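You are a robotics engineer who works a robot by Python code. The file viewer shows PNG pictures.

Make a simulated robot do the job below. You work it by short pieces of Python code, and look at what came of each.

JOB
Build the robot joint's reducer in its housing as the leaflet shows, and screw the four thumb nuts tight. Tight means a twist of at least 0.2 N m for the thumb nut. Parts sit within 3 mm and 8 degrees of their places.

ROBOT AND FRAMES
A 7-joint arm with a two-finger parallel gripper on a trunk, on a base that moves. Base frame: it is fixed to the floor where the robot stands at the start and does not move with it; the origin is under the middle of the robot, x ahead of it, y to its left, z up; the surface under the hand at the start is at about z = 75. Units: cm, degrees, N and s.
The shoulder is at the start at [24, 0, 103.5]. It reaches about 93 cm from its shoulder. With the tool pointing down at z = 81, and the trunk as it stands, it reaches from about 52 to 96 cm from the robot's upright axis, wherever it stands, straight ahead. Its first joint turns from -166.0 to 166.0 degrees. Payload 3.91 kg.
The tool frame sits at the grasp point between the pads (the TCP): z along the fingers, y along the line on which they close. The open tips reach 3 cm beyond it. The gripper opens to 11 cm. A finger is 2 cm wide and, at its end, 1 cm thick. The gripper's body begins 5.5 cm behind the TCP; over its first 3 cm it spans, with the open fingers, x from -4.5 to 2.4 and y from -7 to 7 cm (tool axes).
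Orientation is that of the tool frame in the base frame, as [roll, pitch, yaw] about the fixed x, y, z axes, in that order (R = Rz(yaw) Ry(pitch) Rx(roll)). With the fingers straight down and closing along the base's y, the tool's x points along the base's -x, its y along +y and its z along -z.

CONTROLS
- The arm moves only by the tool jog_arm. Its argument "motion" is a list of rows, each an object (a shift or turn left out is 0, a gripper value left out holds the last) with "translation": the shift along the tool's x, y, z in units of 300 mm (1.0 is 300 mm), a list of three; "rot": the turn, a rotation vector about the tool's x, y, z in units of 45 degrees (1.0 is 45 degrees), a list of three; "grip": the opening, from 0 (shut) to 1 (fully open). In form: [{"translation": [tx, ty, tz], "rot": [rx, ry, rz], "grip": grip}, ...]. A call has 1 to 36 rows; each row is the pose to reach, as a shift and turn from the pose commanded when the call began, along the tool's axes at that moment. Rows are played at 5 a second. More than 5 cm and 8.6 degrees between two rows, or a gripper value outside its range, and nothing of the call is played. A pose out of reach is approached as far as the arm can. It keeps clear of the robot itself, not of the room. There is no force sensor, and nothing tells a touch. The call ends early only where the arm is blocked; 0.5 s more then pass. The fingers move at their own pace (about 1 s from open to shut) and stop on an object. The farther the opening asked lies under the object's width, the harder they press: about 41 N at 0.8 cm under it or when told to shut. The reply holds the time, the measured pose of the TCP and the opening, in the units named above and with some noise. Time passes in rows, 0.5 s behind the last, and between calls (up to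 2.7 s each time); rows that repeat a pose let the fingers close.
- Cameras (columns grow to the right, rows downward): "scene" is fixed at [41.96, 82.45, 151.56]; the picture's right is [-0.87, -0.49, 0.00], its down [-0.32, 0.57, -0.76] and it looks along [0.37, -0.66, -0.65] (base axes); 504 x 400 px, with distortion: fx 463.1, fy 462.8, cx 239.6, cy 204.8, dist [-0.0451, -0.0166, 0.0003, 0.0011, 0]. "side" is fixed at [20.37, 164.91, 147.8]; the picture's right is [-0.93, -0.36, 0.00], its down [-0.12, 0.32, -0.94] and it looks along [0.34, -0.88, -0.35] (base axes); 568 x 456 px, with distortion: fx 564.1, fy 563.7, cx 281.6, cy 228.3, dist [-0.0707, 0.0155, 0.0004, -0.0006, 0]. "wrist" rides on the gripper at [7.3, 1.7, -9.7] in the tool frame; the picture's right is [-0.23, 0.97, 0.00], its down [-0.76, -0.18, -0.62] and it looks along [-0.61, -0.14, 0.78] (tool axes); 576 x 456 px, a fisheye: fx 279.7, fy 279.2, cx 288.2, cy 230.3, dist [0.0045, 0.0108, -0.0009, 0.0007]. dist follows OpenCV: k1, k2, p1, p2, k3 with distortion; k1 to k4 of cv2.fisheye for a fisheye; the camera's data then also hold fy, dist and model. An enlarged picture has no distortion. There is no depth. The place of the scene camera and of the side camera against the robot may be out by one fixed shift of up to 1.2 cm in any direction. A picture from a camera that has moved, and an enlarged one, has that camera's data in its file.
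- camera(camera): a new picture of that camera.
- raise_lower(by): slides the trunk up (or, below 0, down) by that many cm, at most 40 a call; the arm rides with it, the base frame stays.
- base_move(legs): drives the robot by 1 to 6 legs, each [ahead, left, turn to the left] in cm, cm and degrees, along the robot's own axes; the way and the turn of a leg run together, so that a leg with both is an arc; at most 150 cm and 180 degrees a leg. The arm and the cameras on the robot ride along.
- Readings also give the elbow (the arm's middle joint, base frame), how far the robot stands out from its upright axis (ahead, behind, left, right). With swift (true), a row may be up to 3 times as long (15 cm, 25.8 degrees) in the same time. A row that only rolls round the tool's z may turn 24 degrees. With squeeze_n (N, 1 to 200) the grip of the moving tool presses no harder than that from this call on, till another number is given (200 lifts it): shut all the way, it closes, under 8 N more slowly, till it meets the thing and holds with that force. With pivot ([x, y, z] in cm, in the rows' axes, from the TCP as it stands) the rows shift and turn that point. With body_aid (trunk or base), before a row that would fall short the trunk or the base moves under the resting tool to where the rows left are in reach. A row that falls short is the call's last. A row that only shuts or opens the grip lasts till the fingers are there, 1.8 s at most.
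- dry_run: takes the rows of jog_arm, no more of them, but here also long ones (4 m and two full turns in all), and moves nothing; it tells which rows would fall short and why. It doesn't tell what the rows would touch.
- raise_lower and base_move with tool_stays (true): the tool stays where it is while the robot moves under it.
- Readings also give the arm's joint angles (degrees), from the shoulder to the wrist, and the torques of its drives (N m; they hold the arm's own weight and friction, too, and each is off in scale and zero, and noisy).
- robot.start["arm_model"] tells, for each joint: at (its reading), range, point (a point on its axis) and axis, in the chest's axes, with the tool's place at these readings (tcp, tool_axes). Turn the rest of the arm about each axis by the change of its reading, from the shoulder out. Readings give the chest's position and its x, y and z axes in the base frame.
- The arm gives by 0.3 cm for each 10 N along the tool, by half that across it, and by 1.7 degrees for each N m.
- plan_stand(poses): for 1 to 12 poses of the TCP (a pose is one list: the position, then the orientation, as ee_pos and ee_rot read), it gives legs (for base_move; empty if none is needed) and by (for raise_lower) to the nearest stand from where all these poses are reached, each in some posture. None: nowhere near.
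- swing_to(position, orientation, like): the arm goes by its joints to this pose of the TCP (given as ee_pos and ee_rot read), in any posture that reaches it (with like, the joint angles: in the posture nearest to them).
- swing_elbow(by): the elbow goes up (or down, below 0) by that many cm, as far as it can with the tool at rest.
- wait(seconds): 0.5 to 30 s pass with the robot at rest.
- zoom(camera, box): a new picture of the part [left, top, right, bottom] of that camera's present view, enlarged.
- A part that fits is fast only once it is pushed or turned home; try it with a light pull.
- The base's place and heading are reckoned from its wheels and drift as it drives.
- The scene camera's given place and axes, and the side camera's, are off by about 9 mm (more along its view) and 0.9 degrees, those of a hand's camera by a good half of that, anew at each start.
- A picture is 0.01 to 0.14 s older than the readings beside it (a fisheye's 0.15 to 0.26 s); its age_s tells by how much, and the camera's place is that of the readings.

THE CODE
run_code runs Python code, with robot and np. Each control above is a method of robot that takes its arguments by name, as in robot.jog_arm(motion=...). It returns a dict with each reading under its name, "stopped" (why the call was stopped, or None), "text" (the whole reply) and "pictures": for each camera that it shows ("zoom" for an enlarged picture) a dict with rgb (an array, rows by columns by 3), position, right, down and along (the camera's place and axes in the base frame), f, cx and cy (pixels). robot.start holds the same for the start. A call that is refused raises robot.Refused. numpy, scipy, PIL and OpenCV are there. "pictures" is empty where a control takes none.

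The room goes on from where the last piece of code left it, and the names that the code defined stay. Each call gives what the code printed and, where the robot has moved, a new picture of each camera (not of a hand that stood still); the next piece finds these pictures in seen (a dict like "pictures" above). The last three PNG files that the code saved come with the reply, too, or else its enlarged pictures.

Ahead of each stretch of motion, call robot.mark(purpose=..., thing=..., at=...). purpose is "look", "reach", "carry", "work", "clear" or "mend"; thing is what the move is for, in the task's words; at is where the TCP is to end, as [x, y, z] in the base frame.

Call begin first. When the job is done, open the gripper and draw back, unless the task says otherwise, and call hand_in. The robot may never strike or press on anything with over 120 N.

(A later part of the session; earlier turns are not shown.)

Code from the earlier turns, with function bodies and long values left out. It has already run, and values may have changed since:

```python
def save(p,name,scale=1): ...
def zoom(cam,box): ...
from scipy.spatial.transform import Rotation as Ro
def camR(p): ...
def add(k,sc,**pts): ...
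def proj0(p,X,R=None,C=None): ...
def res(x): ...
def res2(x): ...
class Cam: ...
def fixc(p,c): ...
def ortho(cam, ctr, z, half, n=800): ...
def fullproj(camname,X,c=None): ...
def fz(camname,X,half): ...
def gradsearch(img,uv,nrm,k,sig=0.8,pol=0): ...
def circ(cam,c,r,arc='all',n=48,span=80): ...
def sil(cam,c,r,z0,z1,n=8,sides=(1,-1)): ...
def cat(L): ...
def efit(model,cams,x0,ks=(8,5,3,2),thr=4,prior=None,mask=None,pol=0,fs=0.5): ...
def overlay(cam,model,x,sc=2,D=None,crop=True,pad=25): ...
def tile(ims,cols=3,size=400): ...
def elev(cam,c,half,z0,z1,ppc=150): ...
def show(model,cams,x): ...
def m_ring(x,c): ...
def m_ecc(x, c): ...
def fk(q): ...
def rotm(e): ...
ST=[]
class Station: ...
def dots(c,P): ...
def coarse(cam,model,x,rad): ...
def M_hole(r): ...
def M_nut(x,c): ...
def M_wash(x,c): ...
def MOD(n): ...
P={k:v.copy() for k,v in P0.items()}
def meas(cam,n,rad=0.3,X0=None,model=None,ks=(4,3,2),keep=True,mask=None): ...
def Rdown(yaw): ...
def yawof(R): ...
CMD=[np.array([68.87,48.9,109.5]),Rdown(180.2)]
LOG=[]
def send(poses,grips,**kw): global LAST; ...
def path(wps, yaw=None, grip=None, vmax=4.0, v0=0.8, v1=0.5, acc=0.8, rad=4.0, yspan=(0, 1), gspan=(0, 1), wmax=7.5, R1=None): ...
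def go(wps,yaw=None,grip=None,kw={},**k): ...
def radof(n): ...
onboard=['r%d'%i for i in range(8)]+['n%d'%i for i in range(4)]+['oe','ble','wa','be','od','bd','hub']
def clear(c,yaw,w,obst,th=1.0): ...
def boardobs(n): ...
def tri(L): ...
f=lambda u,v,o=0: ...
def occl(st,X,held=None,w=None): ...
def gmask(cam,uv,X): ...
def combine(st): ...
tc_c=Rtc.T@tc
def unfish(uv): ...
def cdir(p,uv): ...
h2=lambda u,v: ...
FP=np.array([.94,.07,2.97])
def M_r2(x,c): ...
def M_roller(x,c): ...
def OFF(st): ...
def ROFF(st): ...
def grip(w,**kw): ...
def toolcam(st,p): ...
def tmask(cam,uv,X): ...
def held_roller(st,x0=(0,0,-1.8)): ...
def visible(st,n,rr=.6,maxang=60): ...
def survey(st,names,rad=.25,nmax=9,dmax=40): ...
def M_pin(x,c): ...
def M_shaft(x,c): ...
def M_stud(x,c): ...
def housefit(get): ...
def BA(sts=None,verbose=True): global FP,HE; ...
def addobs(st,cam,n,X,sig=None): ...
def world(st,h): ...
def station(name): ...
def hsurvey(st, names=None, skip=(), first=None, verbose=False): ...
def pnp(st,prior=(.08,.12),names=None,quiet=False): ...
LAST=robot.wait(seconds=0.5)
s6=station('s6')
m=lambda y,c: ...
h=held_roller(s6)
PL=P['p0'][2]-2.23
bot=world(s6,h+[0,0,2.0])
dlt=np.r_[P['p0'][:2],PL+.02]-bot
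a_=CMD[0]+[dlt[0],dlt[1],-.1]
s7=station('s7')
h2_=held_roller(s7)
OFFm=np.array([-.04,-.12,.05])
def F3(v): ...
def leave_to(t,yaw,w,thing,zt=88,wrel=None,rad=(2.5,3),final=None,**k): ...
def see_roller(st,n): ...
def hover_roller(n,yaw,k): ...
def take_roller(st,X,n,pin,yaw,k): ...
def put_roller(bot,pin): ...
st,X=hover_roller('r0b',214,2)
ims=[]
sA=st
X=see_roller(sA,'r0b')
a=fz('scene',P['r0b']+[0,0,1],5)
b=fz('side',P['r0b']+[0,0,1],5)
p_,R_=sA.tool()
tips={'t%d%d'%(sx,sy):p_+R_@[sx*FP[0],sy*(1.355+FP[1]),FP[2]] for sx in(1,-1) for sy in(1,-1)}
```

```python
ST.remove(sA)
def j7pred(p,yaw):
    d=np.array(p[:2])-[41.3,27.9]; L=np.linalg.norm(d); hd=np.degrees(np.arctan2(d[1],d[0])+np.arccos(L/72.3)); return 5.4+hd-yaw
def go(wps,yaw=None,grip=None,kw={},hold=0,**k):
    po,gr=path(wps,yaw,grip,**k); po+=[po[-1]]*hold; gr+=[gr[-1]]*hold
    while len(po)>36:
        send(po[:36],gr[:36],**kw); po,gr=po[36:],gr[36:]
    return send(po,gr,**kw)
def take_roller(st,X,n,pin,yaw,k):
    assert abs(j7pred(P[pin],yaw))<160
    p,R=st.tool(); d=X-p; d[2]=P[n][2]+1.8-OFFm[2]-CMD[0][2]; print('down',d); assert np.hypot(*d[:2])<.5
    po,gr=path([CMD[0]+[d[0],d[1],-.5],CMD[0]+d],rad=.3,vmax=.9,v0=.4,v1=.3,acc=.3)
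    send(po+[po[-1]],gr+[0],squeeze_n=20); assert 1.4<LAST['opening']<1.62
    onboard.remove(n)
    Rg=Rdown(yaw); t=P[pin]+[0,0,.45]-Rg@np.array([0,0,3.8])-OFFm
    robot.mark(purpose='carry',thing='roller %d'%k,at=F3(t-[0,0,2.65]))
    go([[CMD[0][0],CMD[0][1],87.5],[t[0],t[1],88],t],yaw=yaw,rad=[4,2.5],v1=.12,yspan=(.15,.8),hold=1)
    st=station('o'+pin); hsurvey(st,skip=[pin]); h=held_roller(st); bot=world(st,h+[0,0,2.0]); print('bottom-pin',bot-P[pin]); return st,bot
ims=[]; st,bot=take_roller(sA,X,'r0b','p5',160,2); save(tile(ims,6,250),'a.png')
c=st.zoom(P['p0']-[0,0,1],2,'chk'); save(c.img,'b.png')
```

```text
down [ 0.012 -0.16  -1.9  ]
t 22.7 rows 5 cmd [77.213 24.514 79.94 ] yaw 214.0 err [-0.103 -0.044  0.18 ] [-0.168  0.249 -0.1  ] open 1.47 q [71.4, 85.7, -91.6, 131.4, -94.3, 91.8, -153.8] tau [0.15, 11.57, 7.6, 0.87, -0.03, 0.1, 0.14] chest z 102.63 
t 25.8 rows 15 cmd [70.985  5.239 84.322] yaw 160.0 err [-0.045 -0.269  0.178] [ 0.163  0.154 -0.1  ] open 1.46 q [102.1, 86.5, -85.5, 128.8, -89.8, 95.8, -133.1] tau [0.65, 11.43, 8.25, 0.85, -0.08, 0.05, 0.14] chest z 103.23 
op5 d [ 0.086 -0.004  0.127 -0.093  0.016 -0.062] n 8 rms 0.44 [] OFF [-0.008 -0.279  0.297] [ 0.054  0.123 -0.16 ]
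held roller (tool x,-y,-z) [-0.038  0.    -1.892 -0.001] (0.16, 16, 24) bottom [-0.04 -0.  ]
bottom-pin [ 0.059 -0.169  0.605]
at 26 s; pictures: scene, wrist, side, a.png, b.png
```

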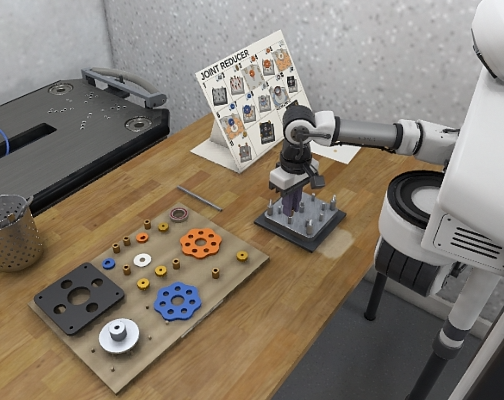

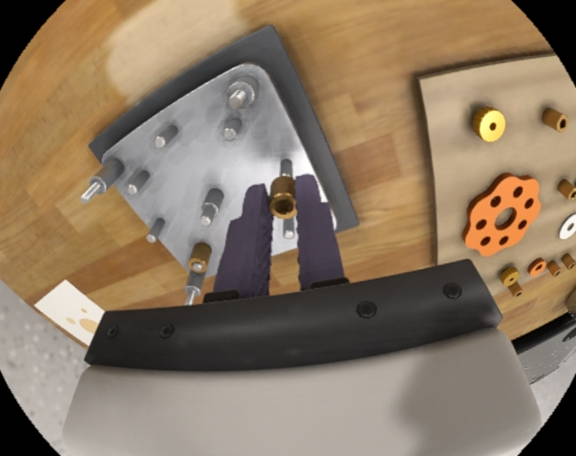

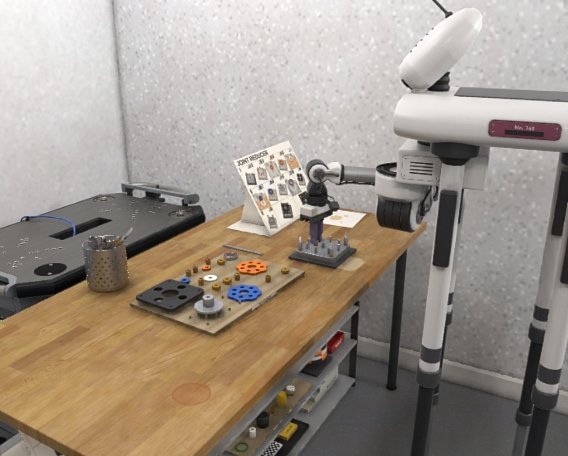

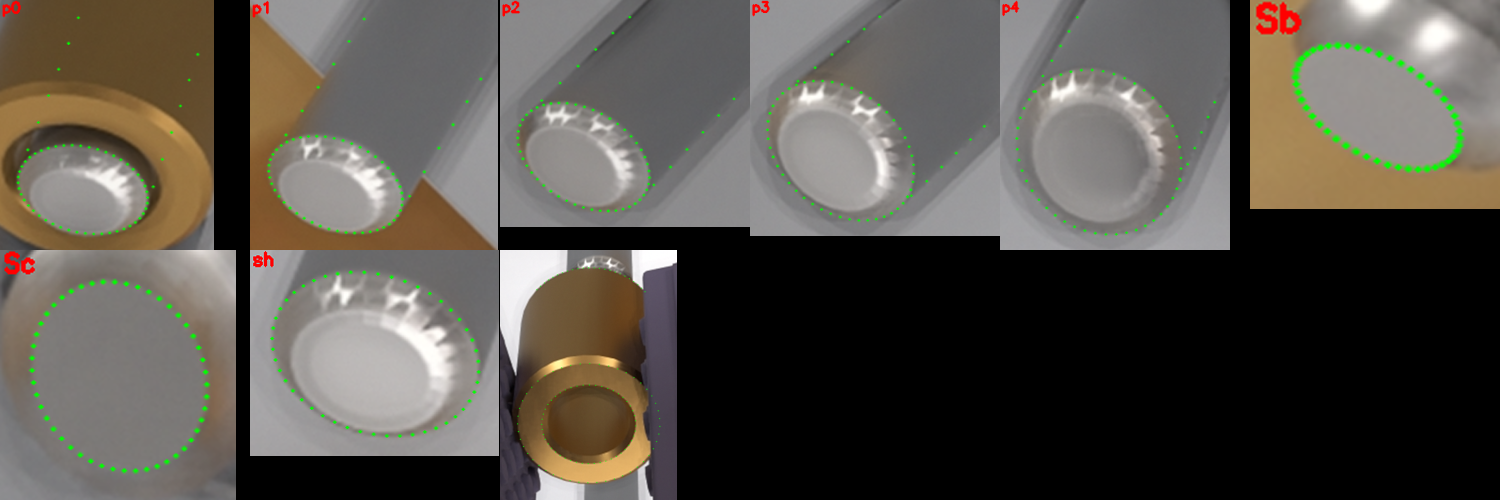

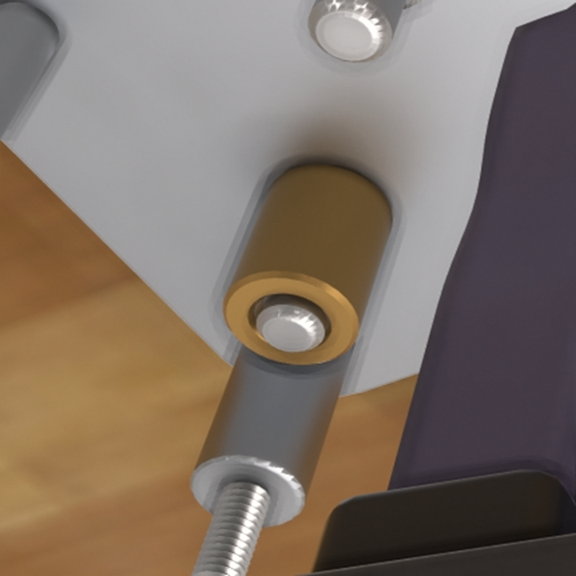

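```python
ims=[]; pin='p5'
dlt=P[pin]+[0,0,.2]-bot
go([CMD[0]+dlt],vmax=.3,v0=.2,v1=.2)
st=station('o2'+pin); hsurvey(st,skip=[pin]); h=held_roller(st); bot=world(st,h+[0,0,2.0]); print('bottom-pin',bot-P[pin])
if np.hypot(*(bot-P[pin])[:2])<.15: e=put_roller(bot,pin); save(ST[-1].z['held'],'a.png')
```

```text
t 26.6 rows 2 cmd [70.925  5.408 83.917] yaw 160.0 err [-0.045 -0.238  0.183] [ 0.128  0.06  -0.1  ] open 1.46 q [102.1, 86.2, -86.0, 129.3, -90.3, 95.5, -132.6] tau [-0.17, 12.4, 8.04, 0.91, 0.06, 0.18, 0.21] chest z 103.23 
o2p5 d [-0.056  0.039 -0.017  0.004 -0.027 -0.015] n 9 rms 0.32 [] OFF [-0.101 -0.156  0.121] [ 0.086  0.079 -0.141]
held roller (tool x,-y,-z) [-0.04   0.001 -1.897 -0.002] (0.12, 18, 24) bottom [-0.042  0.001]
bottom-pin [-0.088  0.123  0.02 ]
at 27 s; pictures: scene, wrist, side, 208_zoom.png, 209_zoom.png, 210_zoom.png
```

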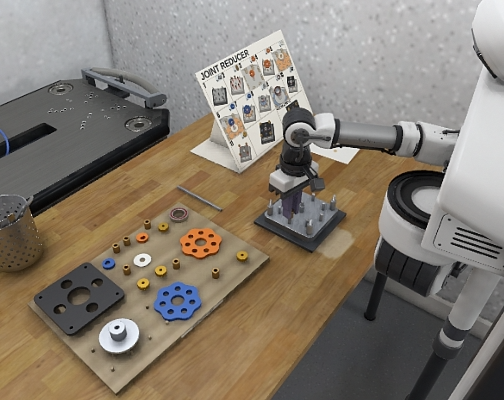

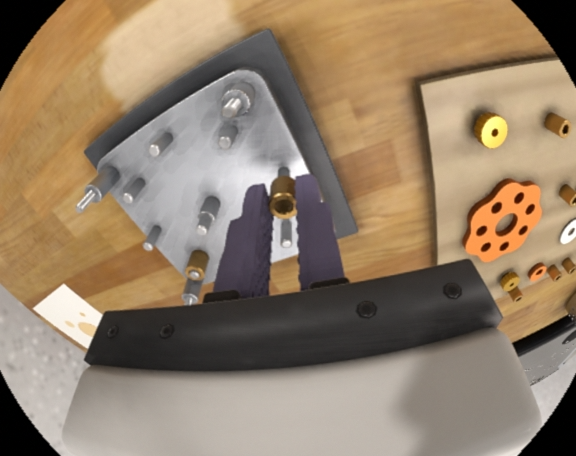

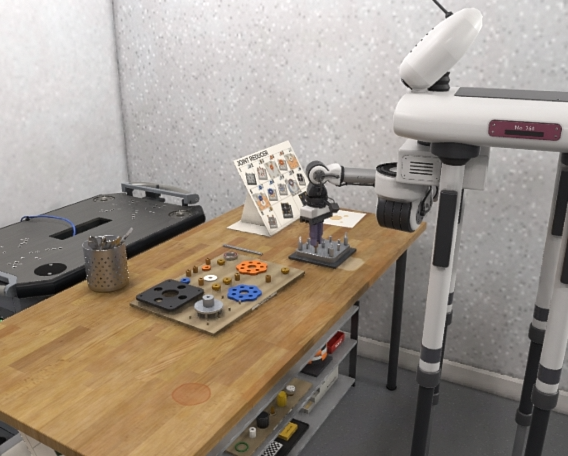

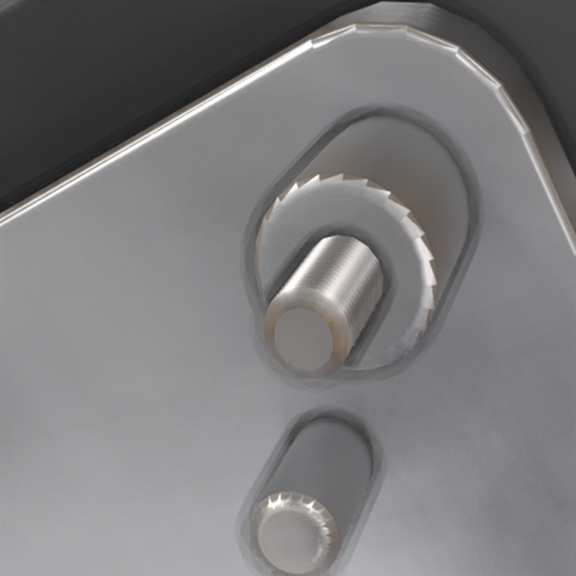

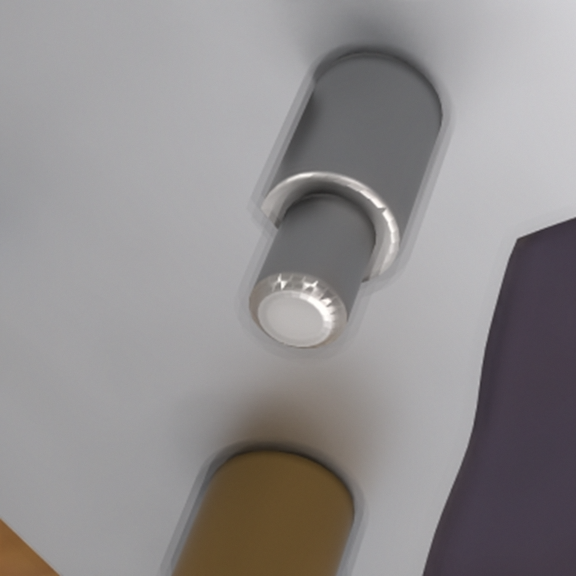

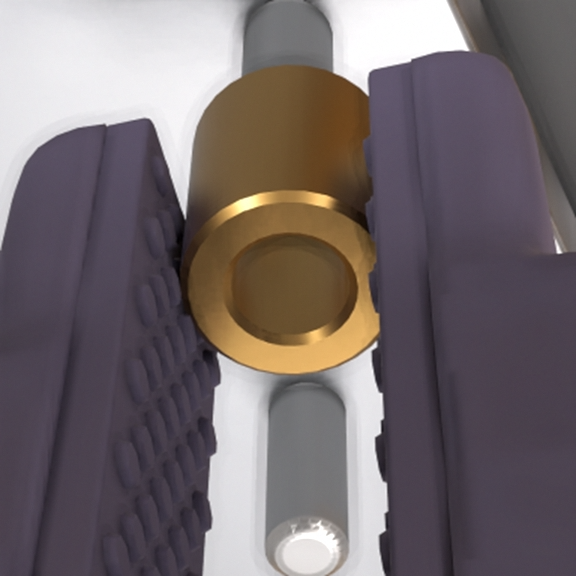

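```python
ims=[]
LAST=robot.wait(seconds=0.5)
st=station('o3'+pin); hsurvey(st,skip=[pin]); h=held_roller(st); bot=world(st,h+[0,0,2.0]); print('bottom-pin',bot-P[pin],np.array(LAST['ee_pos'])-CMD[0],st.C0-st.R0@tc_c-CMD[0],LAST['joint angles'],LAST['joint torques'])
for s_ in ST[-3:]: print(s_.name,np.array(s_.r['ee_pos'])-s_.cmd[0],s_.C0-s_.R0@tc_c-s_.cmd[0],OFF(s_),s_.r['chest position'],s_.full['age_s'],s_.r['time_s'])
save(st.z['held'],'a.png',.5)
```

```text
o3p5 d [-0.035  0.073 -0.054  0.013 -0.017 -0.031] n 9 rms 0.31 [] OFF [-0.079 -0.112  0.085] [ 0.084  0.09  -0.145]
held roller (tool x,-y,-z) [-0.038  0.001 -1.894 -0.002] (0.12, 18, 24) bottom [-0.04   0.002]
bottom-pin [-0.068  0.168 -0.014] [-0.045 -0.228  0.183] [-0.043 -0.144  0.095] [102.1, 86.2, -86.0, 129.3, -90.3, 95.5, -132.6] [0.15, 11.7, 7.83, 0.62, 0.06, 0.12, 0.13]
op5 [-0.045 -0.269  0.178] [-0.143 -0.281  0.162] [-0.008 -0.279  0.297] [31.44, 27.85, 103.23] 0.182 25.8
o2p5 [-0.045 -0.238  0.183] [-0.044 -0.153  0.094] [-0.101 -0.156  0.121] [31.44, 27.85, 103.23] 0.181 26.6
o3p5 [-0.045 -0.228  0.183] [-0.043 -0.144  0.095] [-0.079 -0.112  0.085] [31.44, 27.85, 103.23] 0.19 27.1
at 27 s; pictures: scene, wrist, side, a.png
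```

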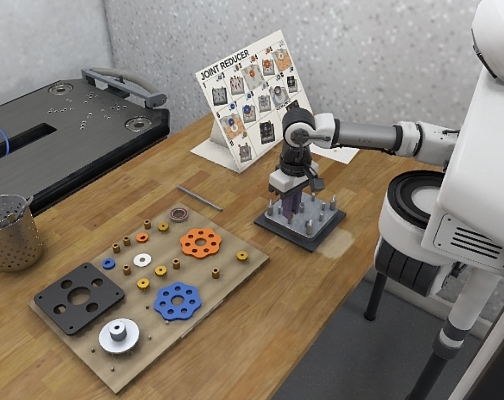

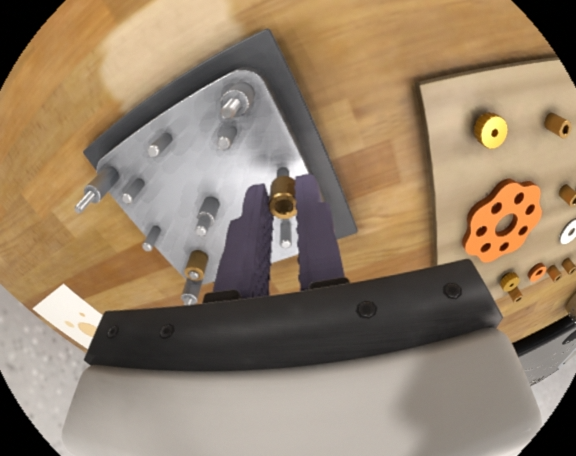

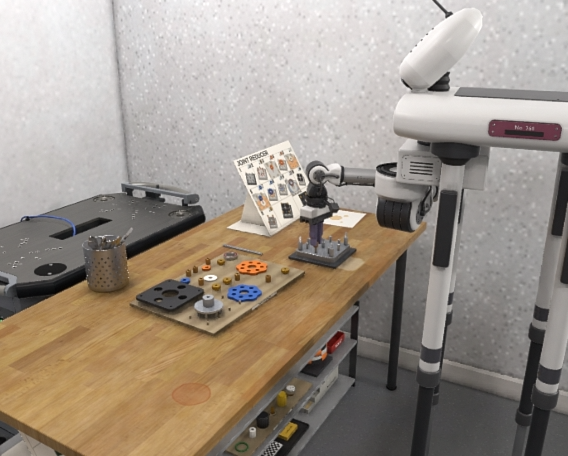

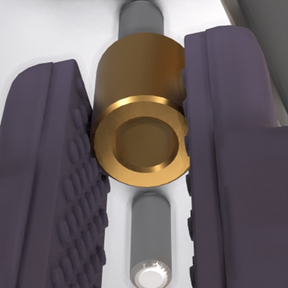

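```python
for s_ in list(ST):
    if s_.name in('op5','o2p5'): ST.remove(s_)
OFFm=np.array([-.05,-.115,.07])
def put_roller(bot,pin):
    dlt=np.r_[P[pin][:2],PL+.0]-bot; assert np.hypot(*dlt[:2])<.5
    gap=bot[2]-P[pin][2]
    go([CMD[0]+[dlt[0],dlt[1],-max(gap-.15,.02)],CMD[0]+dlt],vmax=.7,v0=.12,v1=.2,acc=.12,rad=.05)
    st=station('i'+pin); hsurvey(st,skip=[pin]); h=held_roller(st); e=world(st,h+[0,0,2.0])-np.r_[P[pin][:2],PL]; print('seat error',e); return e
ims=[]; e=put_roller(bot,pin); save(ST[-1].z['held'],'a.png')
```

```text
t 28.8 rows 7 cmd [70.994  5.24  81.701] yaw 160.0 err [-0.094 -0.22   0.159] [ 0.069  0.188 -0.1  ] open 1.46 q [102.1, 85.0, -89.2, 128.9, -93.3, 94.0, -133.1] tau [-0.58, 11.84, 7.64, 0.76, -0.08, -0.39, 0.2] chest z 103.24 
ip5 d [ 0.004  0.055  0.053 -0.009  0.05   0.006] n 6 rms 0.45 [] OFF [-0.058 -0.131  0.222] [ 0.044  0.219 -0.114]
not used ['p3']
held roller (tool x,-y,-z) [-0.041  0.    -1.895 -0.   ] (0.08, 18, 24) bottom [-0.04  -0.001]
seat error [ 0.015 -0.022  0.137]
at 29 s; pictures: scene, wrist, side, a.png
```

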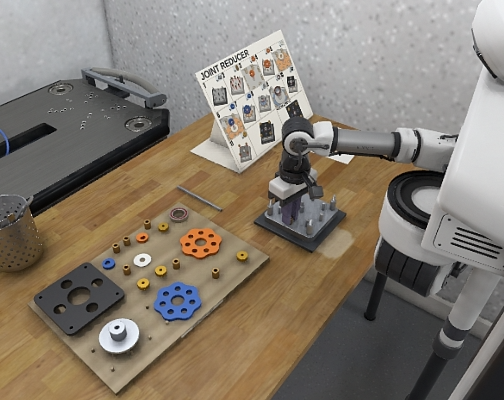

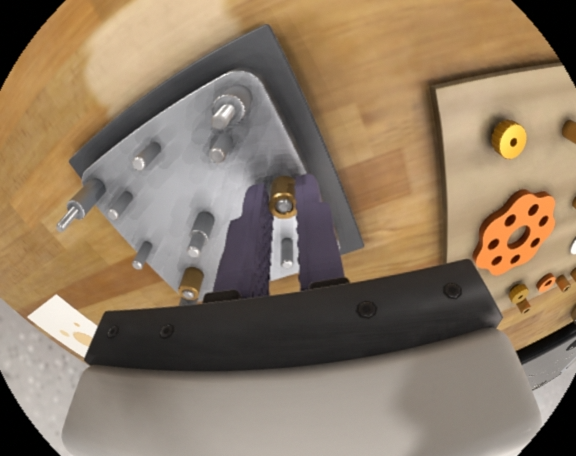

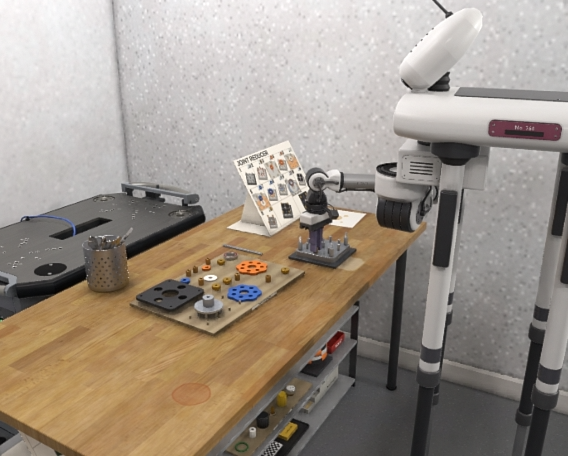

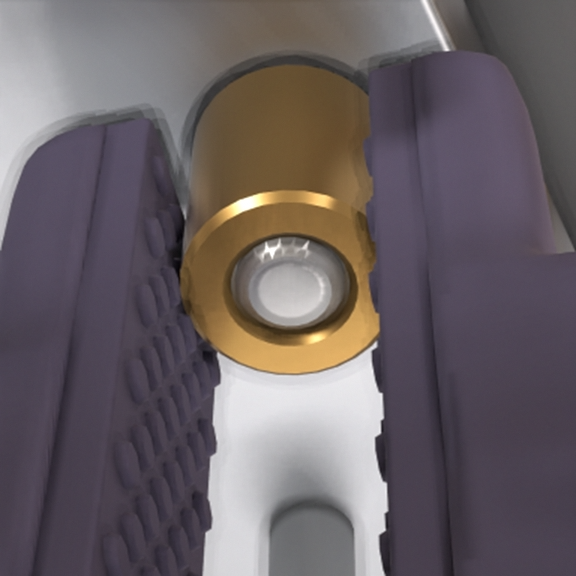

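```python
ims=[]
def seated(st,pin):
    c=st.zoom(P[pin]-[0,0,.3],1.7,'seat'+pin); m=lambda x,c:cat([circ(c,x[:3],.74),circ(c,x[:3],.487,'far',span=60),sil(c,x,.793,x[2]-1.5,x[2]-.3)])
    x=np.r_[P[pin][:2],P[pin][2]-.15]; x=coarse(c,m,x,.1); x=efit(m,[c],x,ks=(4,3,2),mask=gmask,prior=[.03,.03,1]); print('seated',pin,x-P[pin],efit.q); ims.append(overlay(c,m,x)); return x
seated([s_ for s_ in ST if s_.name=='ip5'][0],'p0')
def settle(t=.7):
    global LAST
    LAST=robot.wait(seconds=t)
def hover_roller(n,yaw,k):
    print('clear',clear(P[n],yaw,2.7,boardobs(n)),'j7',j7pred(P[n],yaw)); assert abs(j7pred(P[n],yaw))<160
    t=P[n]+[0,0,3.7]-OFFm
    leave_to(t,yaw,2.7,('roller %d'%(k-1),'roller %d'%k),final=t-[0,0,1.9]); settle(.5)
    st=station('h'+n); return st,see_roller(st,n)
def take_roller(st,X,n,pin,yaw,k):
    assert abs(j7pred(P[pin],yaw))<160
    p,R=st.tool(); d=X-p; d[2]=P[n][2]+1.8-OFFm[2]-CMD[0][2]; print('down',d); assert np.hypot(*d[:2])<.5
    po,gr=path([CMD[0]+[d[0],d[1],-.5],CMD[0]+d],rad=.3,vmax=.9,v0=.4,v1=.3,acc=.3)
    send(po+[po[-1]],gr+[0],squeeze_n=20); assert 1.4<LAST['opening']<1.62
    onboard.remove(n)
    Rg=Rdown(yaw); t=P[pin]+[0,0,.5]-Rg@np.array([0,0,3.85])-OFFm
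    robot.mark(purpose='carry',thing='roller %d'%k,at=F3(t-[0,0,2.65]))
    go([[CMD[0][0],CMD[0][1],87.5],[t[0],t[1],88],t],yaw=yaw,rad=[4,2.5],v1=.15,yspan=(.15,.8)); settle(1.0)
    st=station('o'+pin); hsurvey(st,skip=[pin]); h=held_roller(st); bot=world(st,h+[0,0,2.0]); print('bottom-pin',bot-P[pin]); return st,bot
st,X=hover_roller('r2',146,3); survey(st,['r2','n0','od','bd','r3','n1','n2']); X=see_roller(st,'r2'); save(tile(ims,4,300),'a.png')
```

```text
seated p0 [-0.057  0.031 -0.182] (0.14, 42, 88)
clear 3.0405981595468266 j7 -82.9241808104228
t 29.5 rows 1 cmd [70.994  5.24  81.701] yaw 160.0 err [-0.054 -0.07  -0.011] [ 0.069  0.188 -0.1  ] open 2.67 q [102.2, 84.9, -89.3, 128.9, -93.5, 93.9, -133.1] tau [0.37, 11.69, 8.24, 1.18, 0.02, 0.17, 0.14] chest z 103.23 
t 32.4 rows 12 cmd [78.56  27.144 81.82 ] yaw 146.0 err [-0.28  -0.074 -0.02 ] [ 0.027 -0.139 -0.2  ] open 2.67 q [66.3, 88.3, -91.6, 129.5, -92.4, 89.8, -82.4] tau [0.38, 11.49, 8.23, 1.08, -0.01, 0.1, 0.14] chest z 103.76 
r2 seen - map [-0.083 -0.068 -0.101] (0.09, 94, 96)
hr2 d [ 0.095  0.058  0.089  0.038  0.047 -0.091] n 6 rms 0.56 [] OFF [-0.13   0.004  0.08 ] [ 0.059 -0.059 -0.161]
hr2 d [ 0.096  0.053  0.081  0.037  0.022 -0.079] n 6 rms 0.59 [] OFF [-0.129 -0.001  0.072] [ 0.058 -0.084 -0.148]
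r2 seen - map [ 0.016 -0.021 -0.039] (0.09, 94, 96)
at 33 s; pictures: scene, wrist, side, a.png
```

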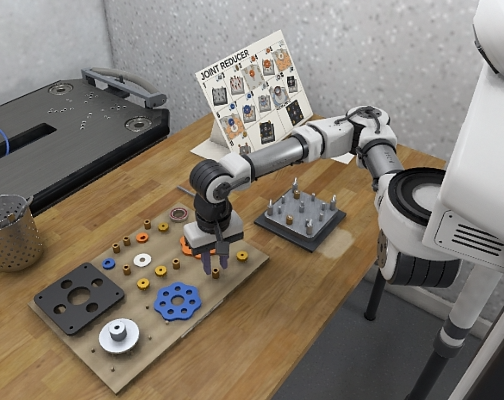

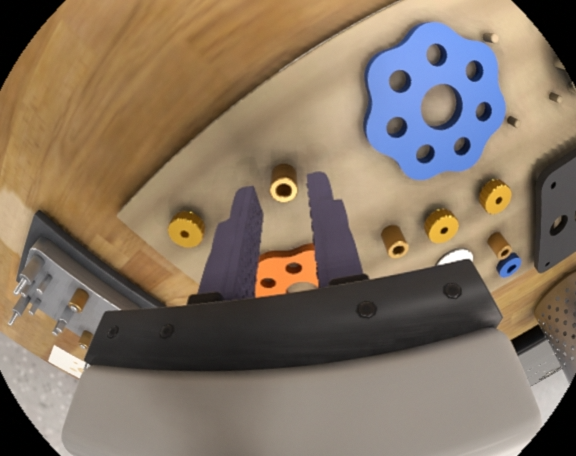

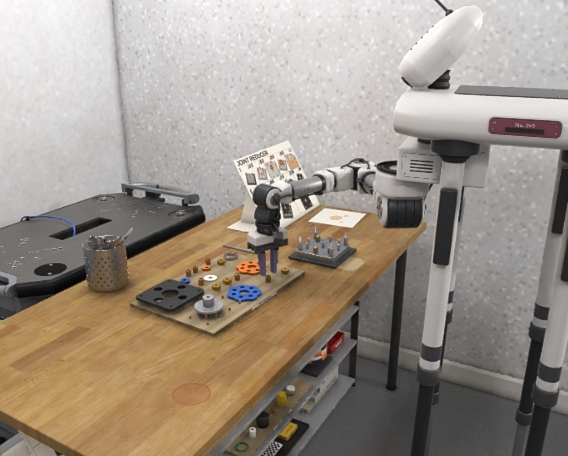

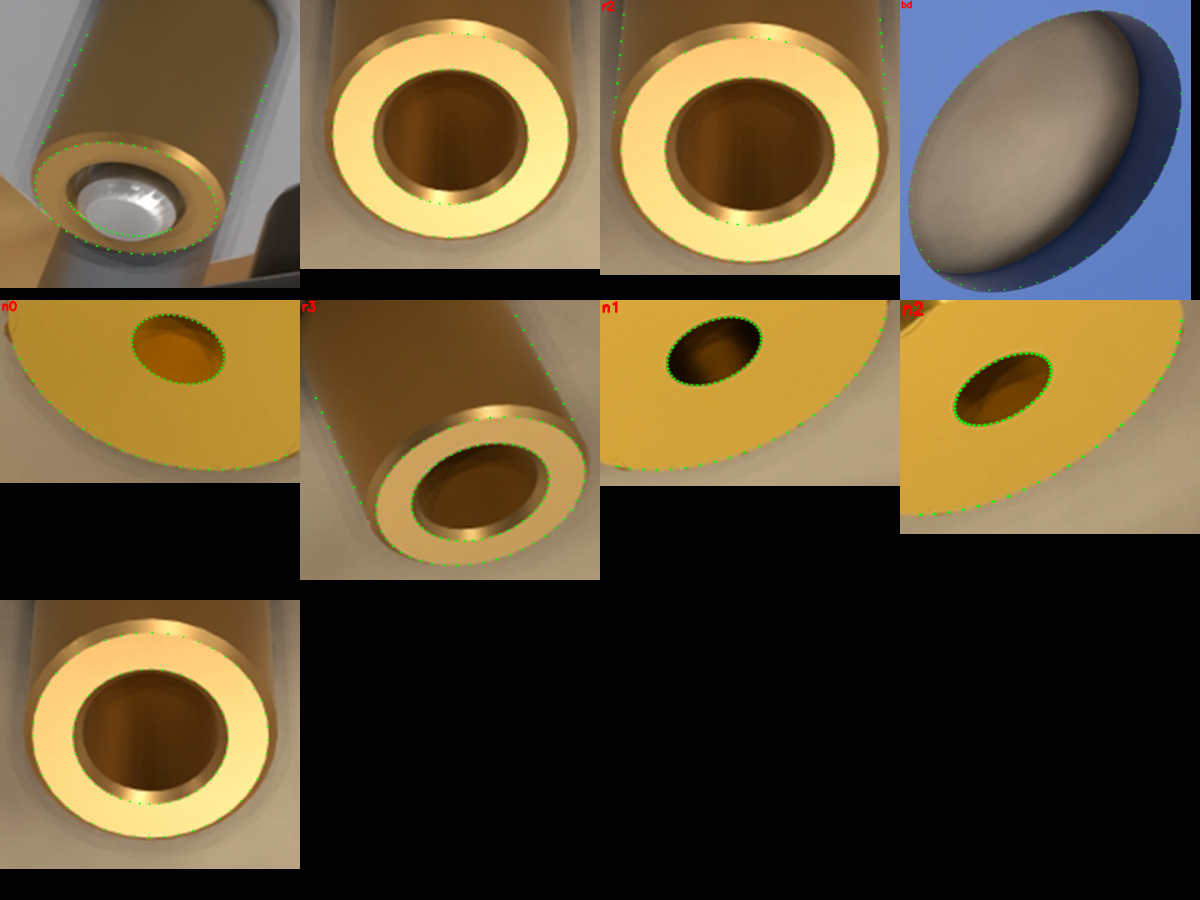

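```python
PL=P['p0'][2]-2.12; ims=[]
st,bot=take_roller(st,X,'r2','p4',140,3)
assert np.hypot(*(bot-P['p4'])[:2])<.3
e=put_roller(bot,'p4'); save(ST[-1].z['held'],'a.png')
```

```text
down [ 0.095 -0.135 -1.9  ]
t 35.0 rows 5 cmd [78.655 27.01  79.92 ] yaw 146.0 err [-0.155 -0.15   0.15 ] [-0.056 -0.083 -0.1  ] open 1.48 q [66.4, 87.2, -94.2, 129.0, -95.0, 88.4, -83.0] tau [0.3, 11.56, 7.9, 0.82, 0.0, 0.09, 0.14] chest z 103.76 
t 38.0 rows 13 cmd [66.898  4.232 84.402] yaw 140.0 err [-0.028 -0.102  0.098] [-0.193 -0.23  -0.1  ] open 1.47 q [109.9, 85.1, -87.4, 133.6, -92.0, 95.1, -116.3] tau [0.19, 11.02, 7.59, 0.51, -0.1, 0.04, 0.1] chest z 104.7 
op4 d [ 0.016 -0.067 -0.001  0.057  0.009  0.01 ] n 7 rms 0.44 [] OFF [-0.015 -0.145  0.085] [-0.061 -0.115  0.012]
held roller (tool x,-y,-z) [ 0.16   0.005 -1.845 -0.002] (0.11, 19, 24) bottom [0.169 0.005]
bottom-pin [-0.083  0.064  0.519]
t 40.9 rows 8 cmd [66.981  4.168 81.763] yaw 140.0 err [-0.071 -0.188  0.197] [-0.257 -0.306  0.   ] open 1.47 q [110.1, 83.6, -91.4, 133.4, -95.9, 93.2, -116.6] tau [0.17, 10.19, 6.57, 2.01, 0.66, 0.06, 0.13] chest z 104.7 
ip4 d [ 0.049  0.089  0.049  0.023  0.062 -0.058] n 4 rms 0.27 [] OFF [-0.032 -0.125  0.229] [-0.173 -0.22  -0.026]
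held roller (tool x,-y,-z) [ 0.144  0.005 -1.848  0.01 ] (0.39, 10, 24) bottom [0.162 0.017]
seat error [0.002 0.003 0.14 ]
at 41 s; pictures: scene, wrist, side, a.png
```

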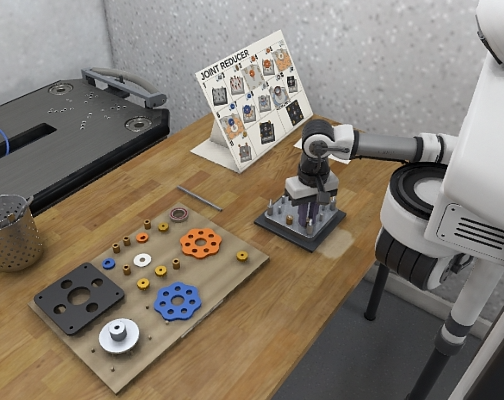

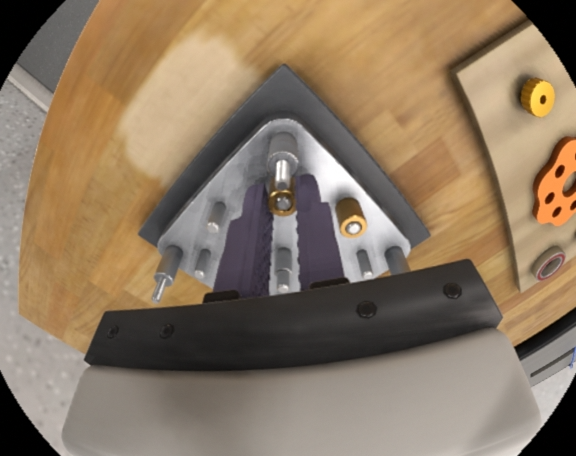

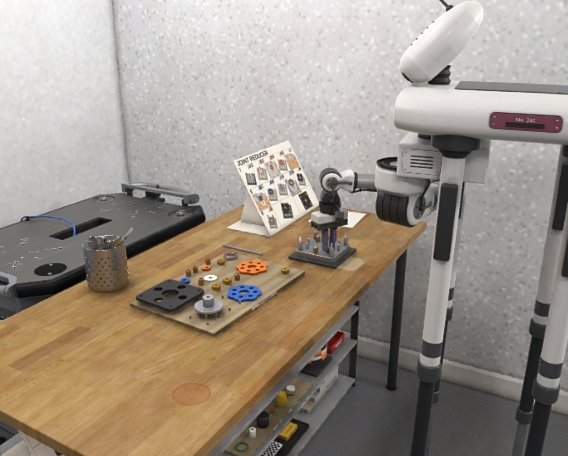

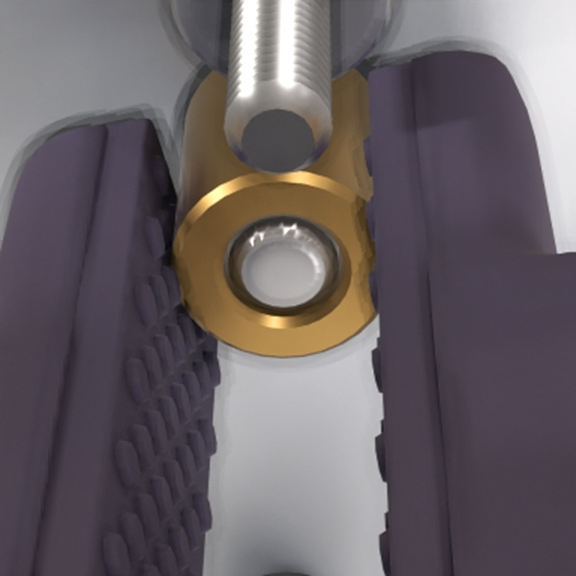

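```python
ims=[]; n='r7'; yaw=150; k=4
print('clear',clear(P[n],yaw,2.7,boardobs(n)),'j7',j7pred(P[n],yaw))
t=P[n]+[0,0,3.7]-OFFm
leave_to(t,yaw,2.7,('roller 3','roller 4'),final=t-[0,0,1.9])
for i in range(4):
    if i: settle(.5)
    st=station('h'+n); X=see_roller(st,n); print('   t',LAST['time_s'],'hand-roller',st.tool()[0]-X-(CMD[0]-P[n]),'cam reading',st.C0-st.R0@tc_c-CMD[0],LAST['joint angles'],LAST['chest position'])
    if i<3: ST.remove(st)
survey(st,onboard+['c0','c1']); save(tile(ims[3:],5,250),'a.png')
```

```text
clear 0.7455126246081871 j7 -116.85264142658082
t 41.7 rows 1 cmd [66.981  4.168 81.763] yaw 140.0 err [-0.131 -0.038  0.067] [ 0.217 -0.052 -0.   ] open 2.69 q [110.1, 83.6, -91.4, 133.2, -95.5, 93.3, -116.7] tau [0.28, 11.28, 7.96, 0.89, 0.05, 0.19, 0.12] chest z 104.7 
t 45.3 rows 16 cmd [101.229  21.841  81.82 ] yaw 150.0 err [-0.129 -0.071  0.06 ] [-0.31   0.063  0.1  ] open 2.69 q [45.2, 88.6, -90.6, 78.6, -91.3, 89.4, -116.6] tau [0.43, 17.98, 8.42, 0.71, -0.08, 0.05, 0.15] chest z 103.91 
r7 seen - map [-0.006 -0.06  -0.27 ] (0.07, 95, 96)
   t 45.3 hand-roller [-0.146  0.009  0.311] cam reading [-0.176 -0.031  0.024] [45.2, 88.6, -90.6, 78.6, -91.3, 89.4, -116.6] [31.24, 27.86, 103.91]
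r7 seen - map [-0.047  0.002 -0.068] (0.08, 96, 96)
   t 45.8 hand-roller [-0.123 -0.053  0.116] cam reading [-0.192 -0.03   0.026] [45.3, 88.7, -90.6, 78.6, -91.3, 89.4, -116.6] [31.24, 27.86, 103.91]
r7 seen - map [-0.046  0.008 -0.058] (0.07, 96, 96)
   t 46.3 hand-roller [-0.124 -0.058  0.115] cam reading [-0.192 -0.03   0.035] [45.3, 88.7, -90.6, 78.6, -91.3, 89.4, -116.6] [31.24, 27.86, 103.91]
r7 seen - map [-0.047  0.009 -0.056] (0.08, 96, 96)
   t 46.8 hand-roller [-0.123 -0.059  0.114] cam reading [-0.192 -0.03   0.035] [45.3, 88.7, -90.6, 78.6, -91.3, 89.4, -116.6] [31.24, 27.86, 103.91]
hr7 d [ 0.067 -0.028  0.019 -0.037  0.016 -0.014] n 7 rms 0.94 [] OFF [-0.103 -0.079  0.077] [-0.179  0.076  0.11 ]
dropped be [-0.049 -0.073  0.   ] (1.99, 23, 96)
hr7 d [ 0.072 -0.021  0.016 -0.102  0.032 -0.02 ] n 7 rms 1.24 [('ble', np.float64(4.1))] OFF [-0.098 -0.071  0.073] [-0.244  0.092  0.105]
at 47 s; pictures: scene, wrist, side, a.png
```

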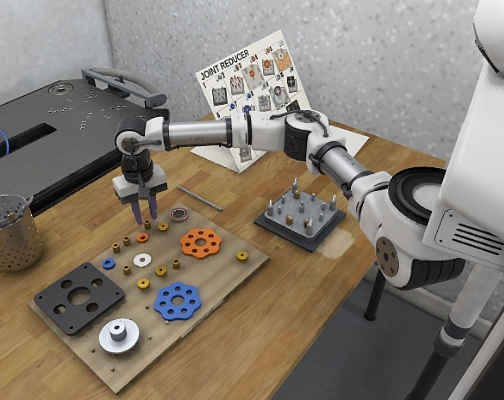

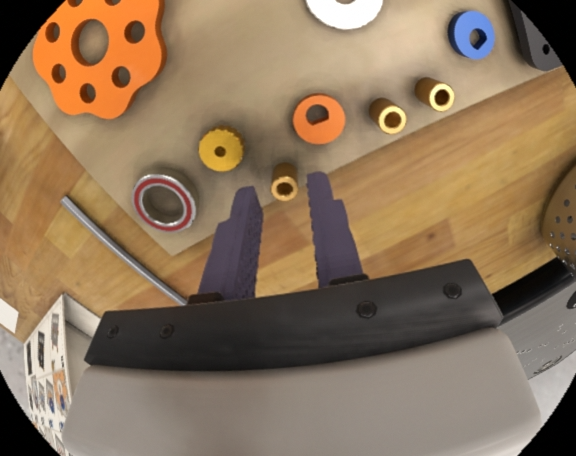

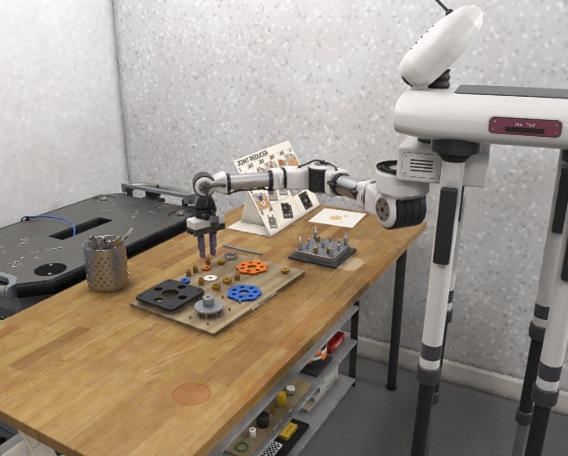

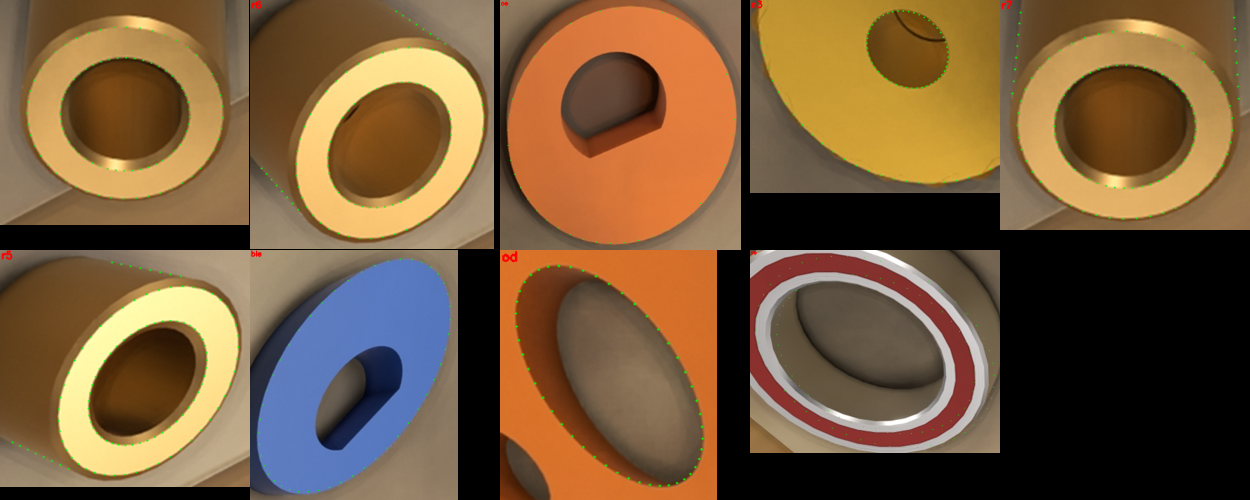

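```python
CH=np.array(LAST['chest axes']).T
prev=None
for cp,cR,r in LOG:
    p,R,_=fk(r['joint angles']); w=np.r_[31.33,27.85,r['chest position'][2]]+CH@p
    print(r['time_s'],'move',(cp-prev) if prev is not None else '', 'fk-cmd',w-cp,'rot',np.degrees(Ro.from_matrix(CH@R@cR.T).as_rotvec()),'ee',np.array(r['ee_pos'])-cp); prev=cp
for s_ in list(ST):
    if s_.name in('s7','ip5','ip4'): ST.remove(s_)
BA()
```

```text
6.4 move  fk-cmd [-0.078 -0.188  0.127] rot [ 0.117  0.108 -0.033] ee [-0.    -0.179  0.02 ]
9.6 move [ 0.572  4.355 -2.772] fk-cmd [-0.064 -0.162  0.061] rot [ 0.129  0.11  -0.115] ee [-0.132 -0.284  0.122]
13.0 move [ -1.818 -32.693   4.833] fk-cmd [-0.025 -0.101  0.193] rot [-0.007 -0.025 -0.064] ee [-0.124 -0.102  0.119]
13.8 move [-0.24   0.013 -0.912] fk-cmd [-0.008 -0.111  0.074] rot [ 0.033 -0.082  0.004] ee [-0.095 -0.135  0.151]
15.7 move [ 0.038  0.038 -2.118] fk-cmd [-0.061 -0.176  0.161] rot [-0.023 -0.065 -0.086] ee [-0.183 -0.102  0.109]
16.5 move [0. 0. 0.] fk-cmd [ 0.    -0.1    0.095] rot [ 0.016 -0.066  0.024] ee [-0.183 -0.102  0.079]
20.4 move [ 3.838 29.322  0.109] fk-cmd [-0.038 -0.053  0.149] rot [-0.157  0.091 -0.107] ee [-0.131 -0.014  0.23 ]
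22.7 move [ 0.012 -0.16  -1.9  ] fk-cmd [-0.057 -0.058  0.16 ] rot [-0.144  0.061 -0.033] ee [-0.103 -0.044  0.18 ]
25.8 move [ -6.229 -19.275   4.382] fk-cmd [-0.112 -0.275  0.064] rot [ 0.054  0.141 -0.153] ee [-0.045 -0.269  0.178]
26.6 move [-0.059  0.169 -0.405] fk-cmd [-0.112 -0.127  0.095] rot [ 0.1    0.051 -0.173] ee [-0.045 -0.238  0.183]
28.8 move [ 0.068 -0.168 -2.216] fk-cmd [-0.055 -0.117  0.099] rot [-0.026  0.257 -0.071] ee [-0.094 -0.22   0.159]
29.5 move [0. 0. 0.] fk-cmd [-0.056 -0.167  0.002] rot [-0.04   0.154 -0.176] ee [-0.054 -0.07  -0.011]
32.4 move [ 7.566 21.905  0.119] fk-cmd [-0.137 -0.125  0.031] rot [ 0.01  -0.086 -0.204] ee [-0.28  -0.074 -0.02 ]
35.0 move [ 0.095 -0.135 -1.9  ] fk-cmd [-0.037 -0.159  0.084] rot [ 0.01  -0.21  -0.061] ee [-0.155 -0.15   0.15 ]
38.0 move [-11.757 -22.778   4.482] fk-cmd [-0.018 -0.201  0.071] rot [-0.152 -0.239 -0.045] ee [-0.028 -0.102  0.098]
40.9 move [ 0.083 -0.064 -2.639] fk-cmd [-0.024 -0.135  0.113] rot [-0.192 -0.279 -0.035] ee [-0.071 -0.188  0.197]
41.7 move [0. 0. 0.] fk-cmd [-0.083 -0.136  0.1  ] rot [ 0.138 -0.006 -0.111] ee [-0.131 -0.038  0.067]
45.3 move [34.248 17.673  0.057] fk-cmd [-0.096 -0.016  0.053] rot [-0.183  0.191  0.186] ee [-0.129 -0.071  0.06 ]
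HE [ 0.189 -0.173 -0.383  0.064  0.137  0.07 ] sd [0.018 0.022 0.043 0.059 0.063 0.061] FP [0.976 0.083 2.982] house [70.103-0.325j 36.281+0.j     5.507+0.j     7.924+0.j   ] z pin,stud,shaft,roller 80.125 82.469 81.123 78.192
tool res [0.2 0.6 0.6 0.3 1.2 1.9 0.9 0.1 1.3 0.9 0.2 1.  0.9]
scene n 43 rms 0.64 []
side n 43 rms 0.44 []
('s1', array([-0.151, -0.327,  0.013, -0.19 , -0.025, -0.076])) n 20 rms 0.48 []
('s2', array([-0.096, -0.002,  0.034, -0.003, -0.011,  0.06 ]), array([-0.137, -0.18 ,  0.032]), array([ 0.163,  0.135, -0.008])) n 8 rms 0.38 []
('s4', array([ 0.053,  0.016,  0.044,  0.047, -0.   , -0.025]), array([ 0.012, -0.057,  0.312]), array([-0.026,  0.002, -0.023])) n 10 rms 0.17 []
('s6', array([ 0.022,  0.018, -0.107,  0.012, -0.027, -0.038]), array([-0.014, -0.109, -0.011]), array([-0.006, -0.017, -0.045])) n 9 rms 0.22 []
('o3p5', array([-0.04 ,  0.073, -0.055,  0.009, -0.027, -0.024]), array([-0.084, -0.113,  0.084]), array([ 0.08 ,  0.08 , -0.138])) n 9 rms 0.20 []
('hr2', array([ 0.056,  0.032,  0.067,  0.04 ,  0.002, -0.043]), array([-0.169, -0.022,  0.058]), array([ 0.061, -0.103, -0.112])) n 6 rms 0.31 []
('op4', array([ 0.013, -0.068, -0.006,  0.025, -0.015,  0.012]), array([-0.018, -0.147,  0.08 ]), array([-0.093, -0.139,  0.014])) n 7 rms 0.23 []
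('hr7', array([ 0.019, -0.024,  0.012, -0.036,  0.018,  0.019]), array([-0.152, -0.074,  0.07 ]), array([-0.178,  0.078,  0.144])) n 7 rms 0.15 []
at 47 s; pictures: none, as the robot has not moved
```

```python
PL=P['p0'][2]-2.16; OFFm=np.array([-.07,-.11,.07]); ims=[]
X=see_roller(st,'r7')
def put_roller(bot,pin):
    dlt=np.r_[P[pin][:2],PL+.02]-bot; assert np.hypot(*dlt[:2])<.5
    gap=bot[2]-P[pin][2]
    go([CMD[0]+[dlt[0],dlt[1],-max(gap-.2,.02)],CMD[0]+dlt],vmax=.7,v0=.12,v1=.15,acc=.12,rad=.05)
    st=station('i'+pin); hsurvey(st,skip=[pin]); h=held_roller(st); e=world(st,h+[0,0,2.0])-np.r_[P[pin][:2],PL]; print('seat error',e); ST.remove(st); save(st.z['held'],'a.png',.7); assert abs(e[2])<.3; return e
st,bot=take_roller(st,X,'r7','p3',135,4)
assert np.hypot(*(bot-P['p3'])[:2])<.3
e=put_roller(bot,'p3')
```

```text
r7 seen - map [ 0.018 -0.016 -0.039] (0.08, 96, 96)
down [ 0.071 -0.055 -1.899]
t 49.1 rows 5 cmd [101.3    21.786  79.921] yaw 150.0 err [-0.27  -0.106  0.069] [-0.223  0.013  0.1  ] open 1.51 q [45.2, 87.2, -91.8, 78.2, -92.4, 87.9, -116.8] tau [0.19, 18.25, 8.71, 0.57, 0.0, 0.1, 0.14] chest z 103.91 
t 52.8 rows 17 cmd [64.73   0.62  84.405] yaw 135.0 err [-0.2   -0.26   0.075] [-0.     0.141  0.1  ] open 1.5 q [115.5, 87.1, -87.8, 131.6, -90.7, 93.7, -118.9] tau [0.13, 12.07, 8.21, 0.4, -0.07, 0.07, 0.17] chest z 104.54 
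op3 d [-0.03  -0.043 -0.024  0.033 -0.038 -0.064] n 5 rms 0.29 [] OFF [-0.146 -0.112  0.113] [-0.017  0.093  0.076]
not used ['p4']
held roller (tool x,-y,-z) [-0.031  0.004 -1.735 -0.001] (0.21, 16, 24) bottom [-0.027 -0.004]
bottom-pin [-0.063 -0.028  0.657]
t 55.7 rows 8 cmd [64.793  0.648 81.607] yaw 135.0 err [-0.223 -0.098  0.193] [0.071 0.212 0.1  ] open 1.5 q [115.5, 85.5, -91.9, 131.3, -94.6, 91.7, -119.1] tau [0.01, 11.65, 8.23, 0.63, -0.37, -0.2, 0.21] chest z 104.54 
ip3 d [ 0.063 -0.044  0.068 -0.012  0.001 -0.069] n 3 rms 0.18 [] OFF [-0.111 -0.124  0.194] [0.082 0.177 0.129]
held roller (tool x,-y,-z) [-0.041  0.007 -1.75  -0.001] (0.11, 19, 24) bottom [-0.034  0.001]
seat error [ 0.034 -0.014  0.087]
at 56 s; pictures: scene, wrist, side, a.png
```

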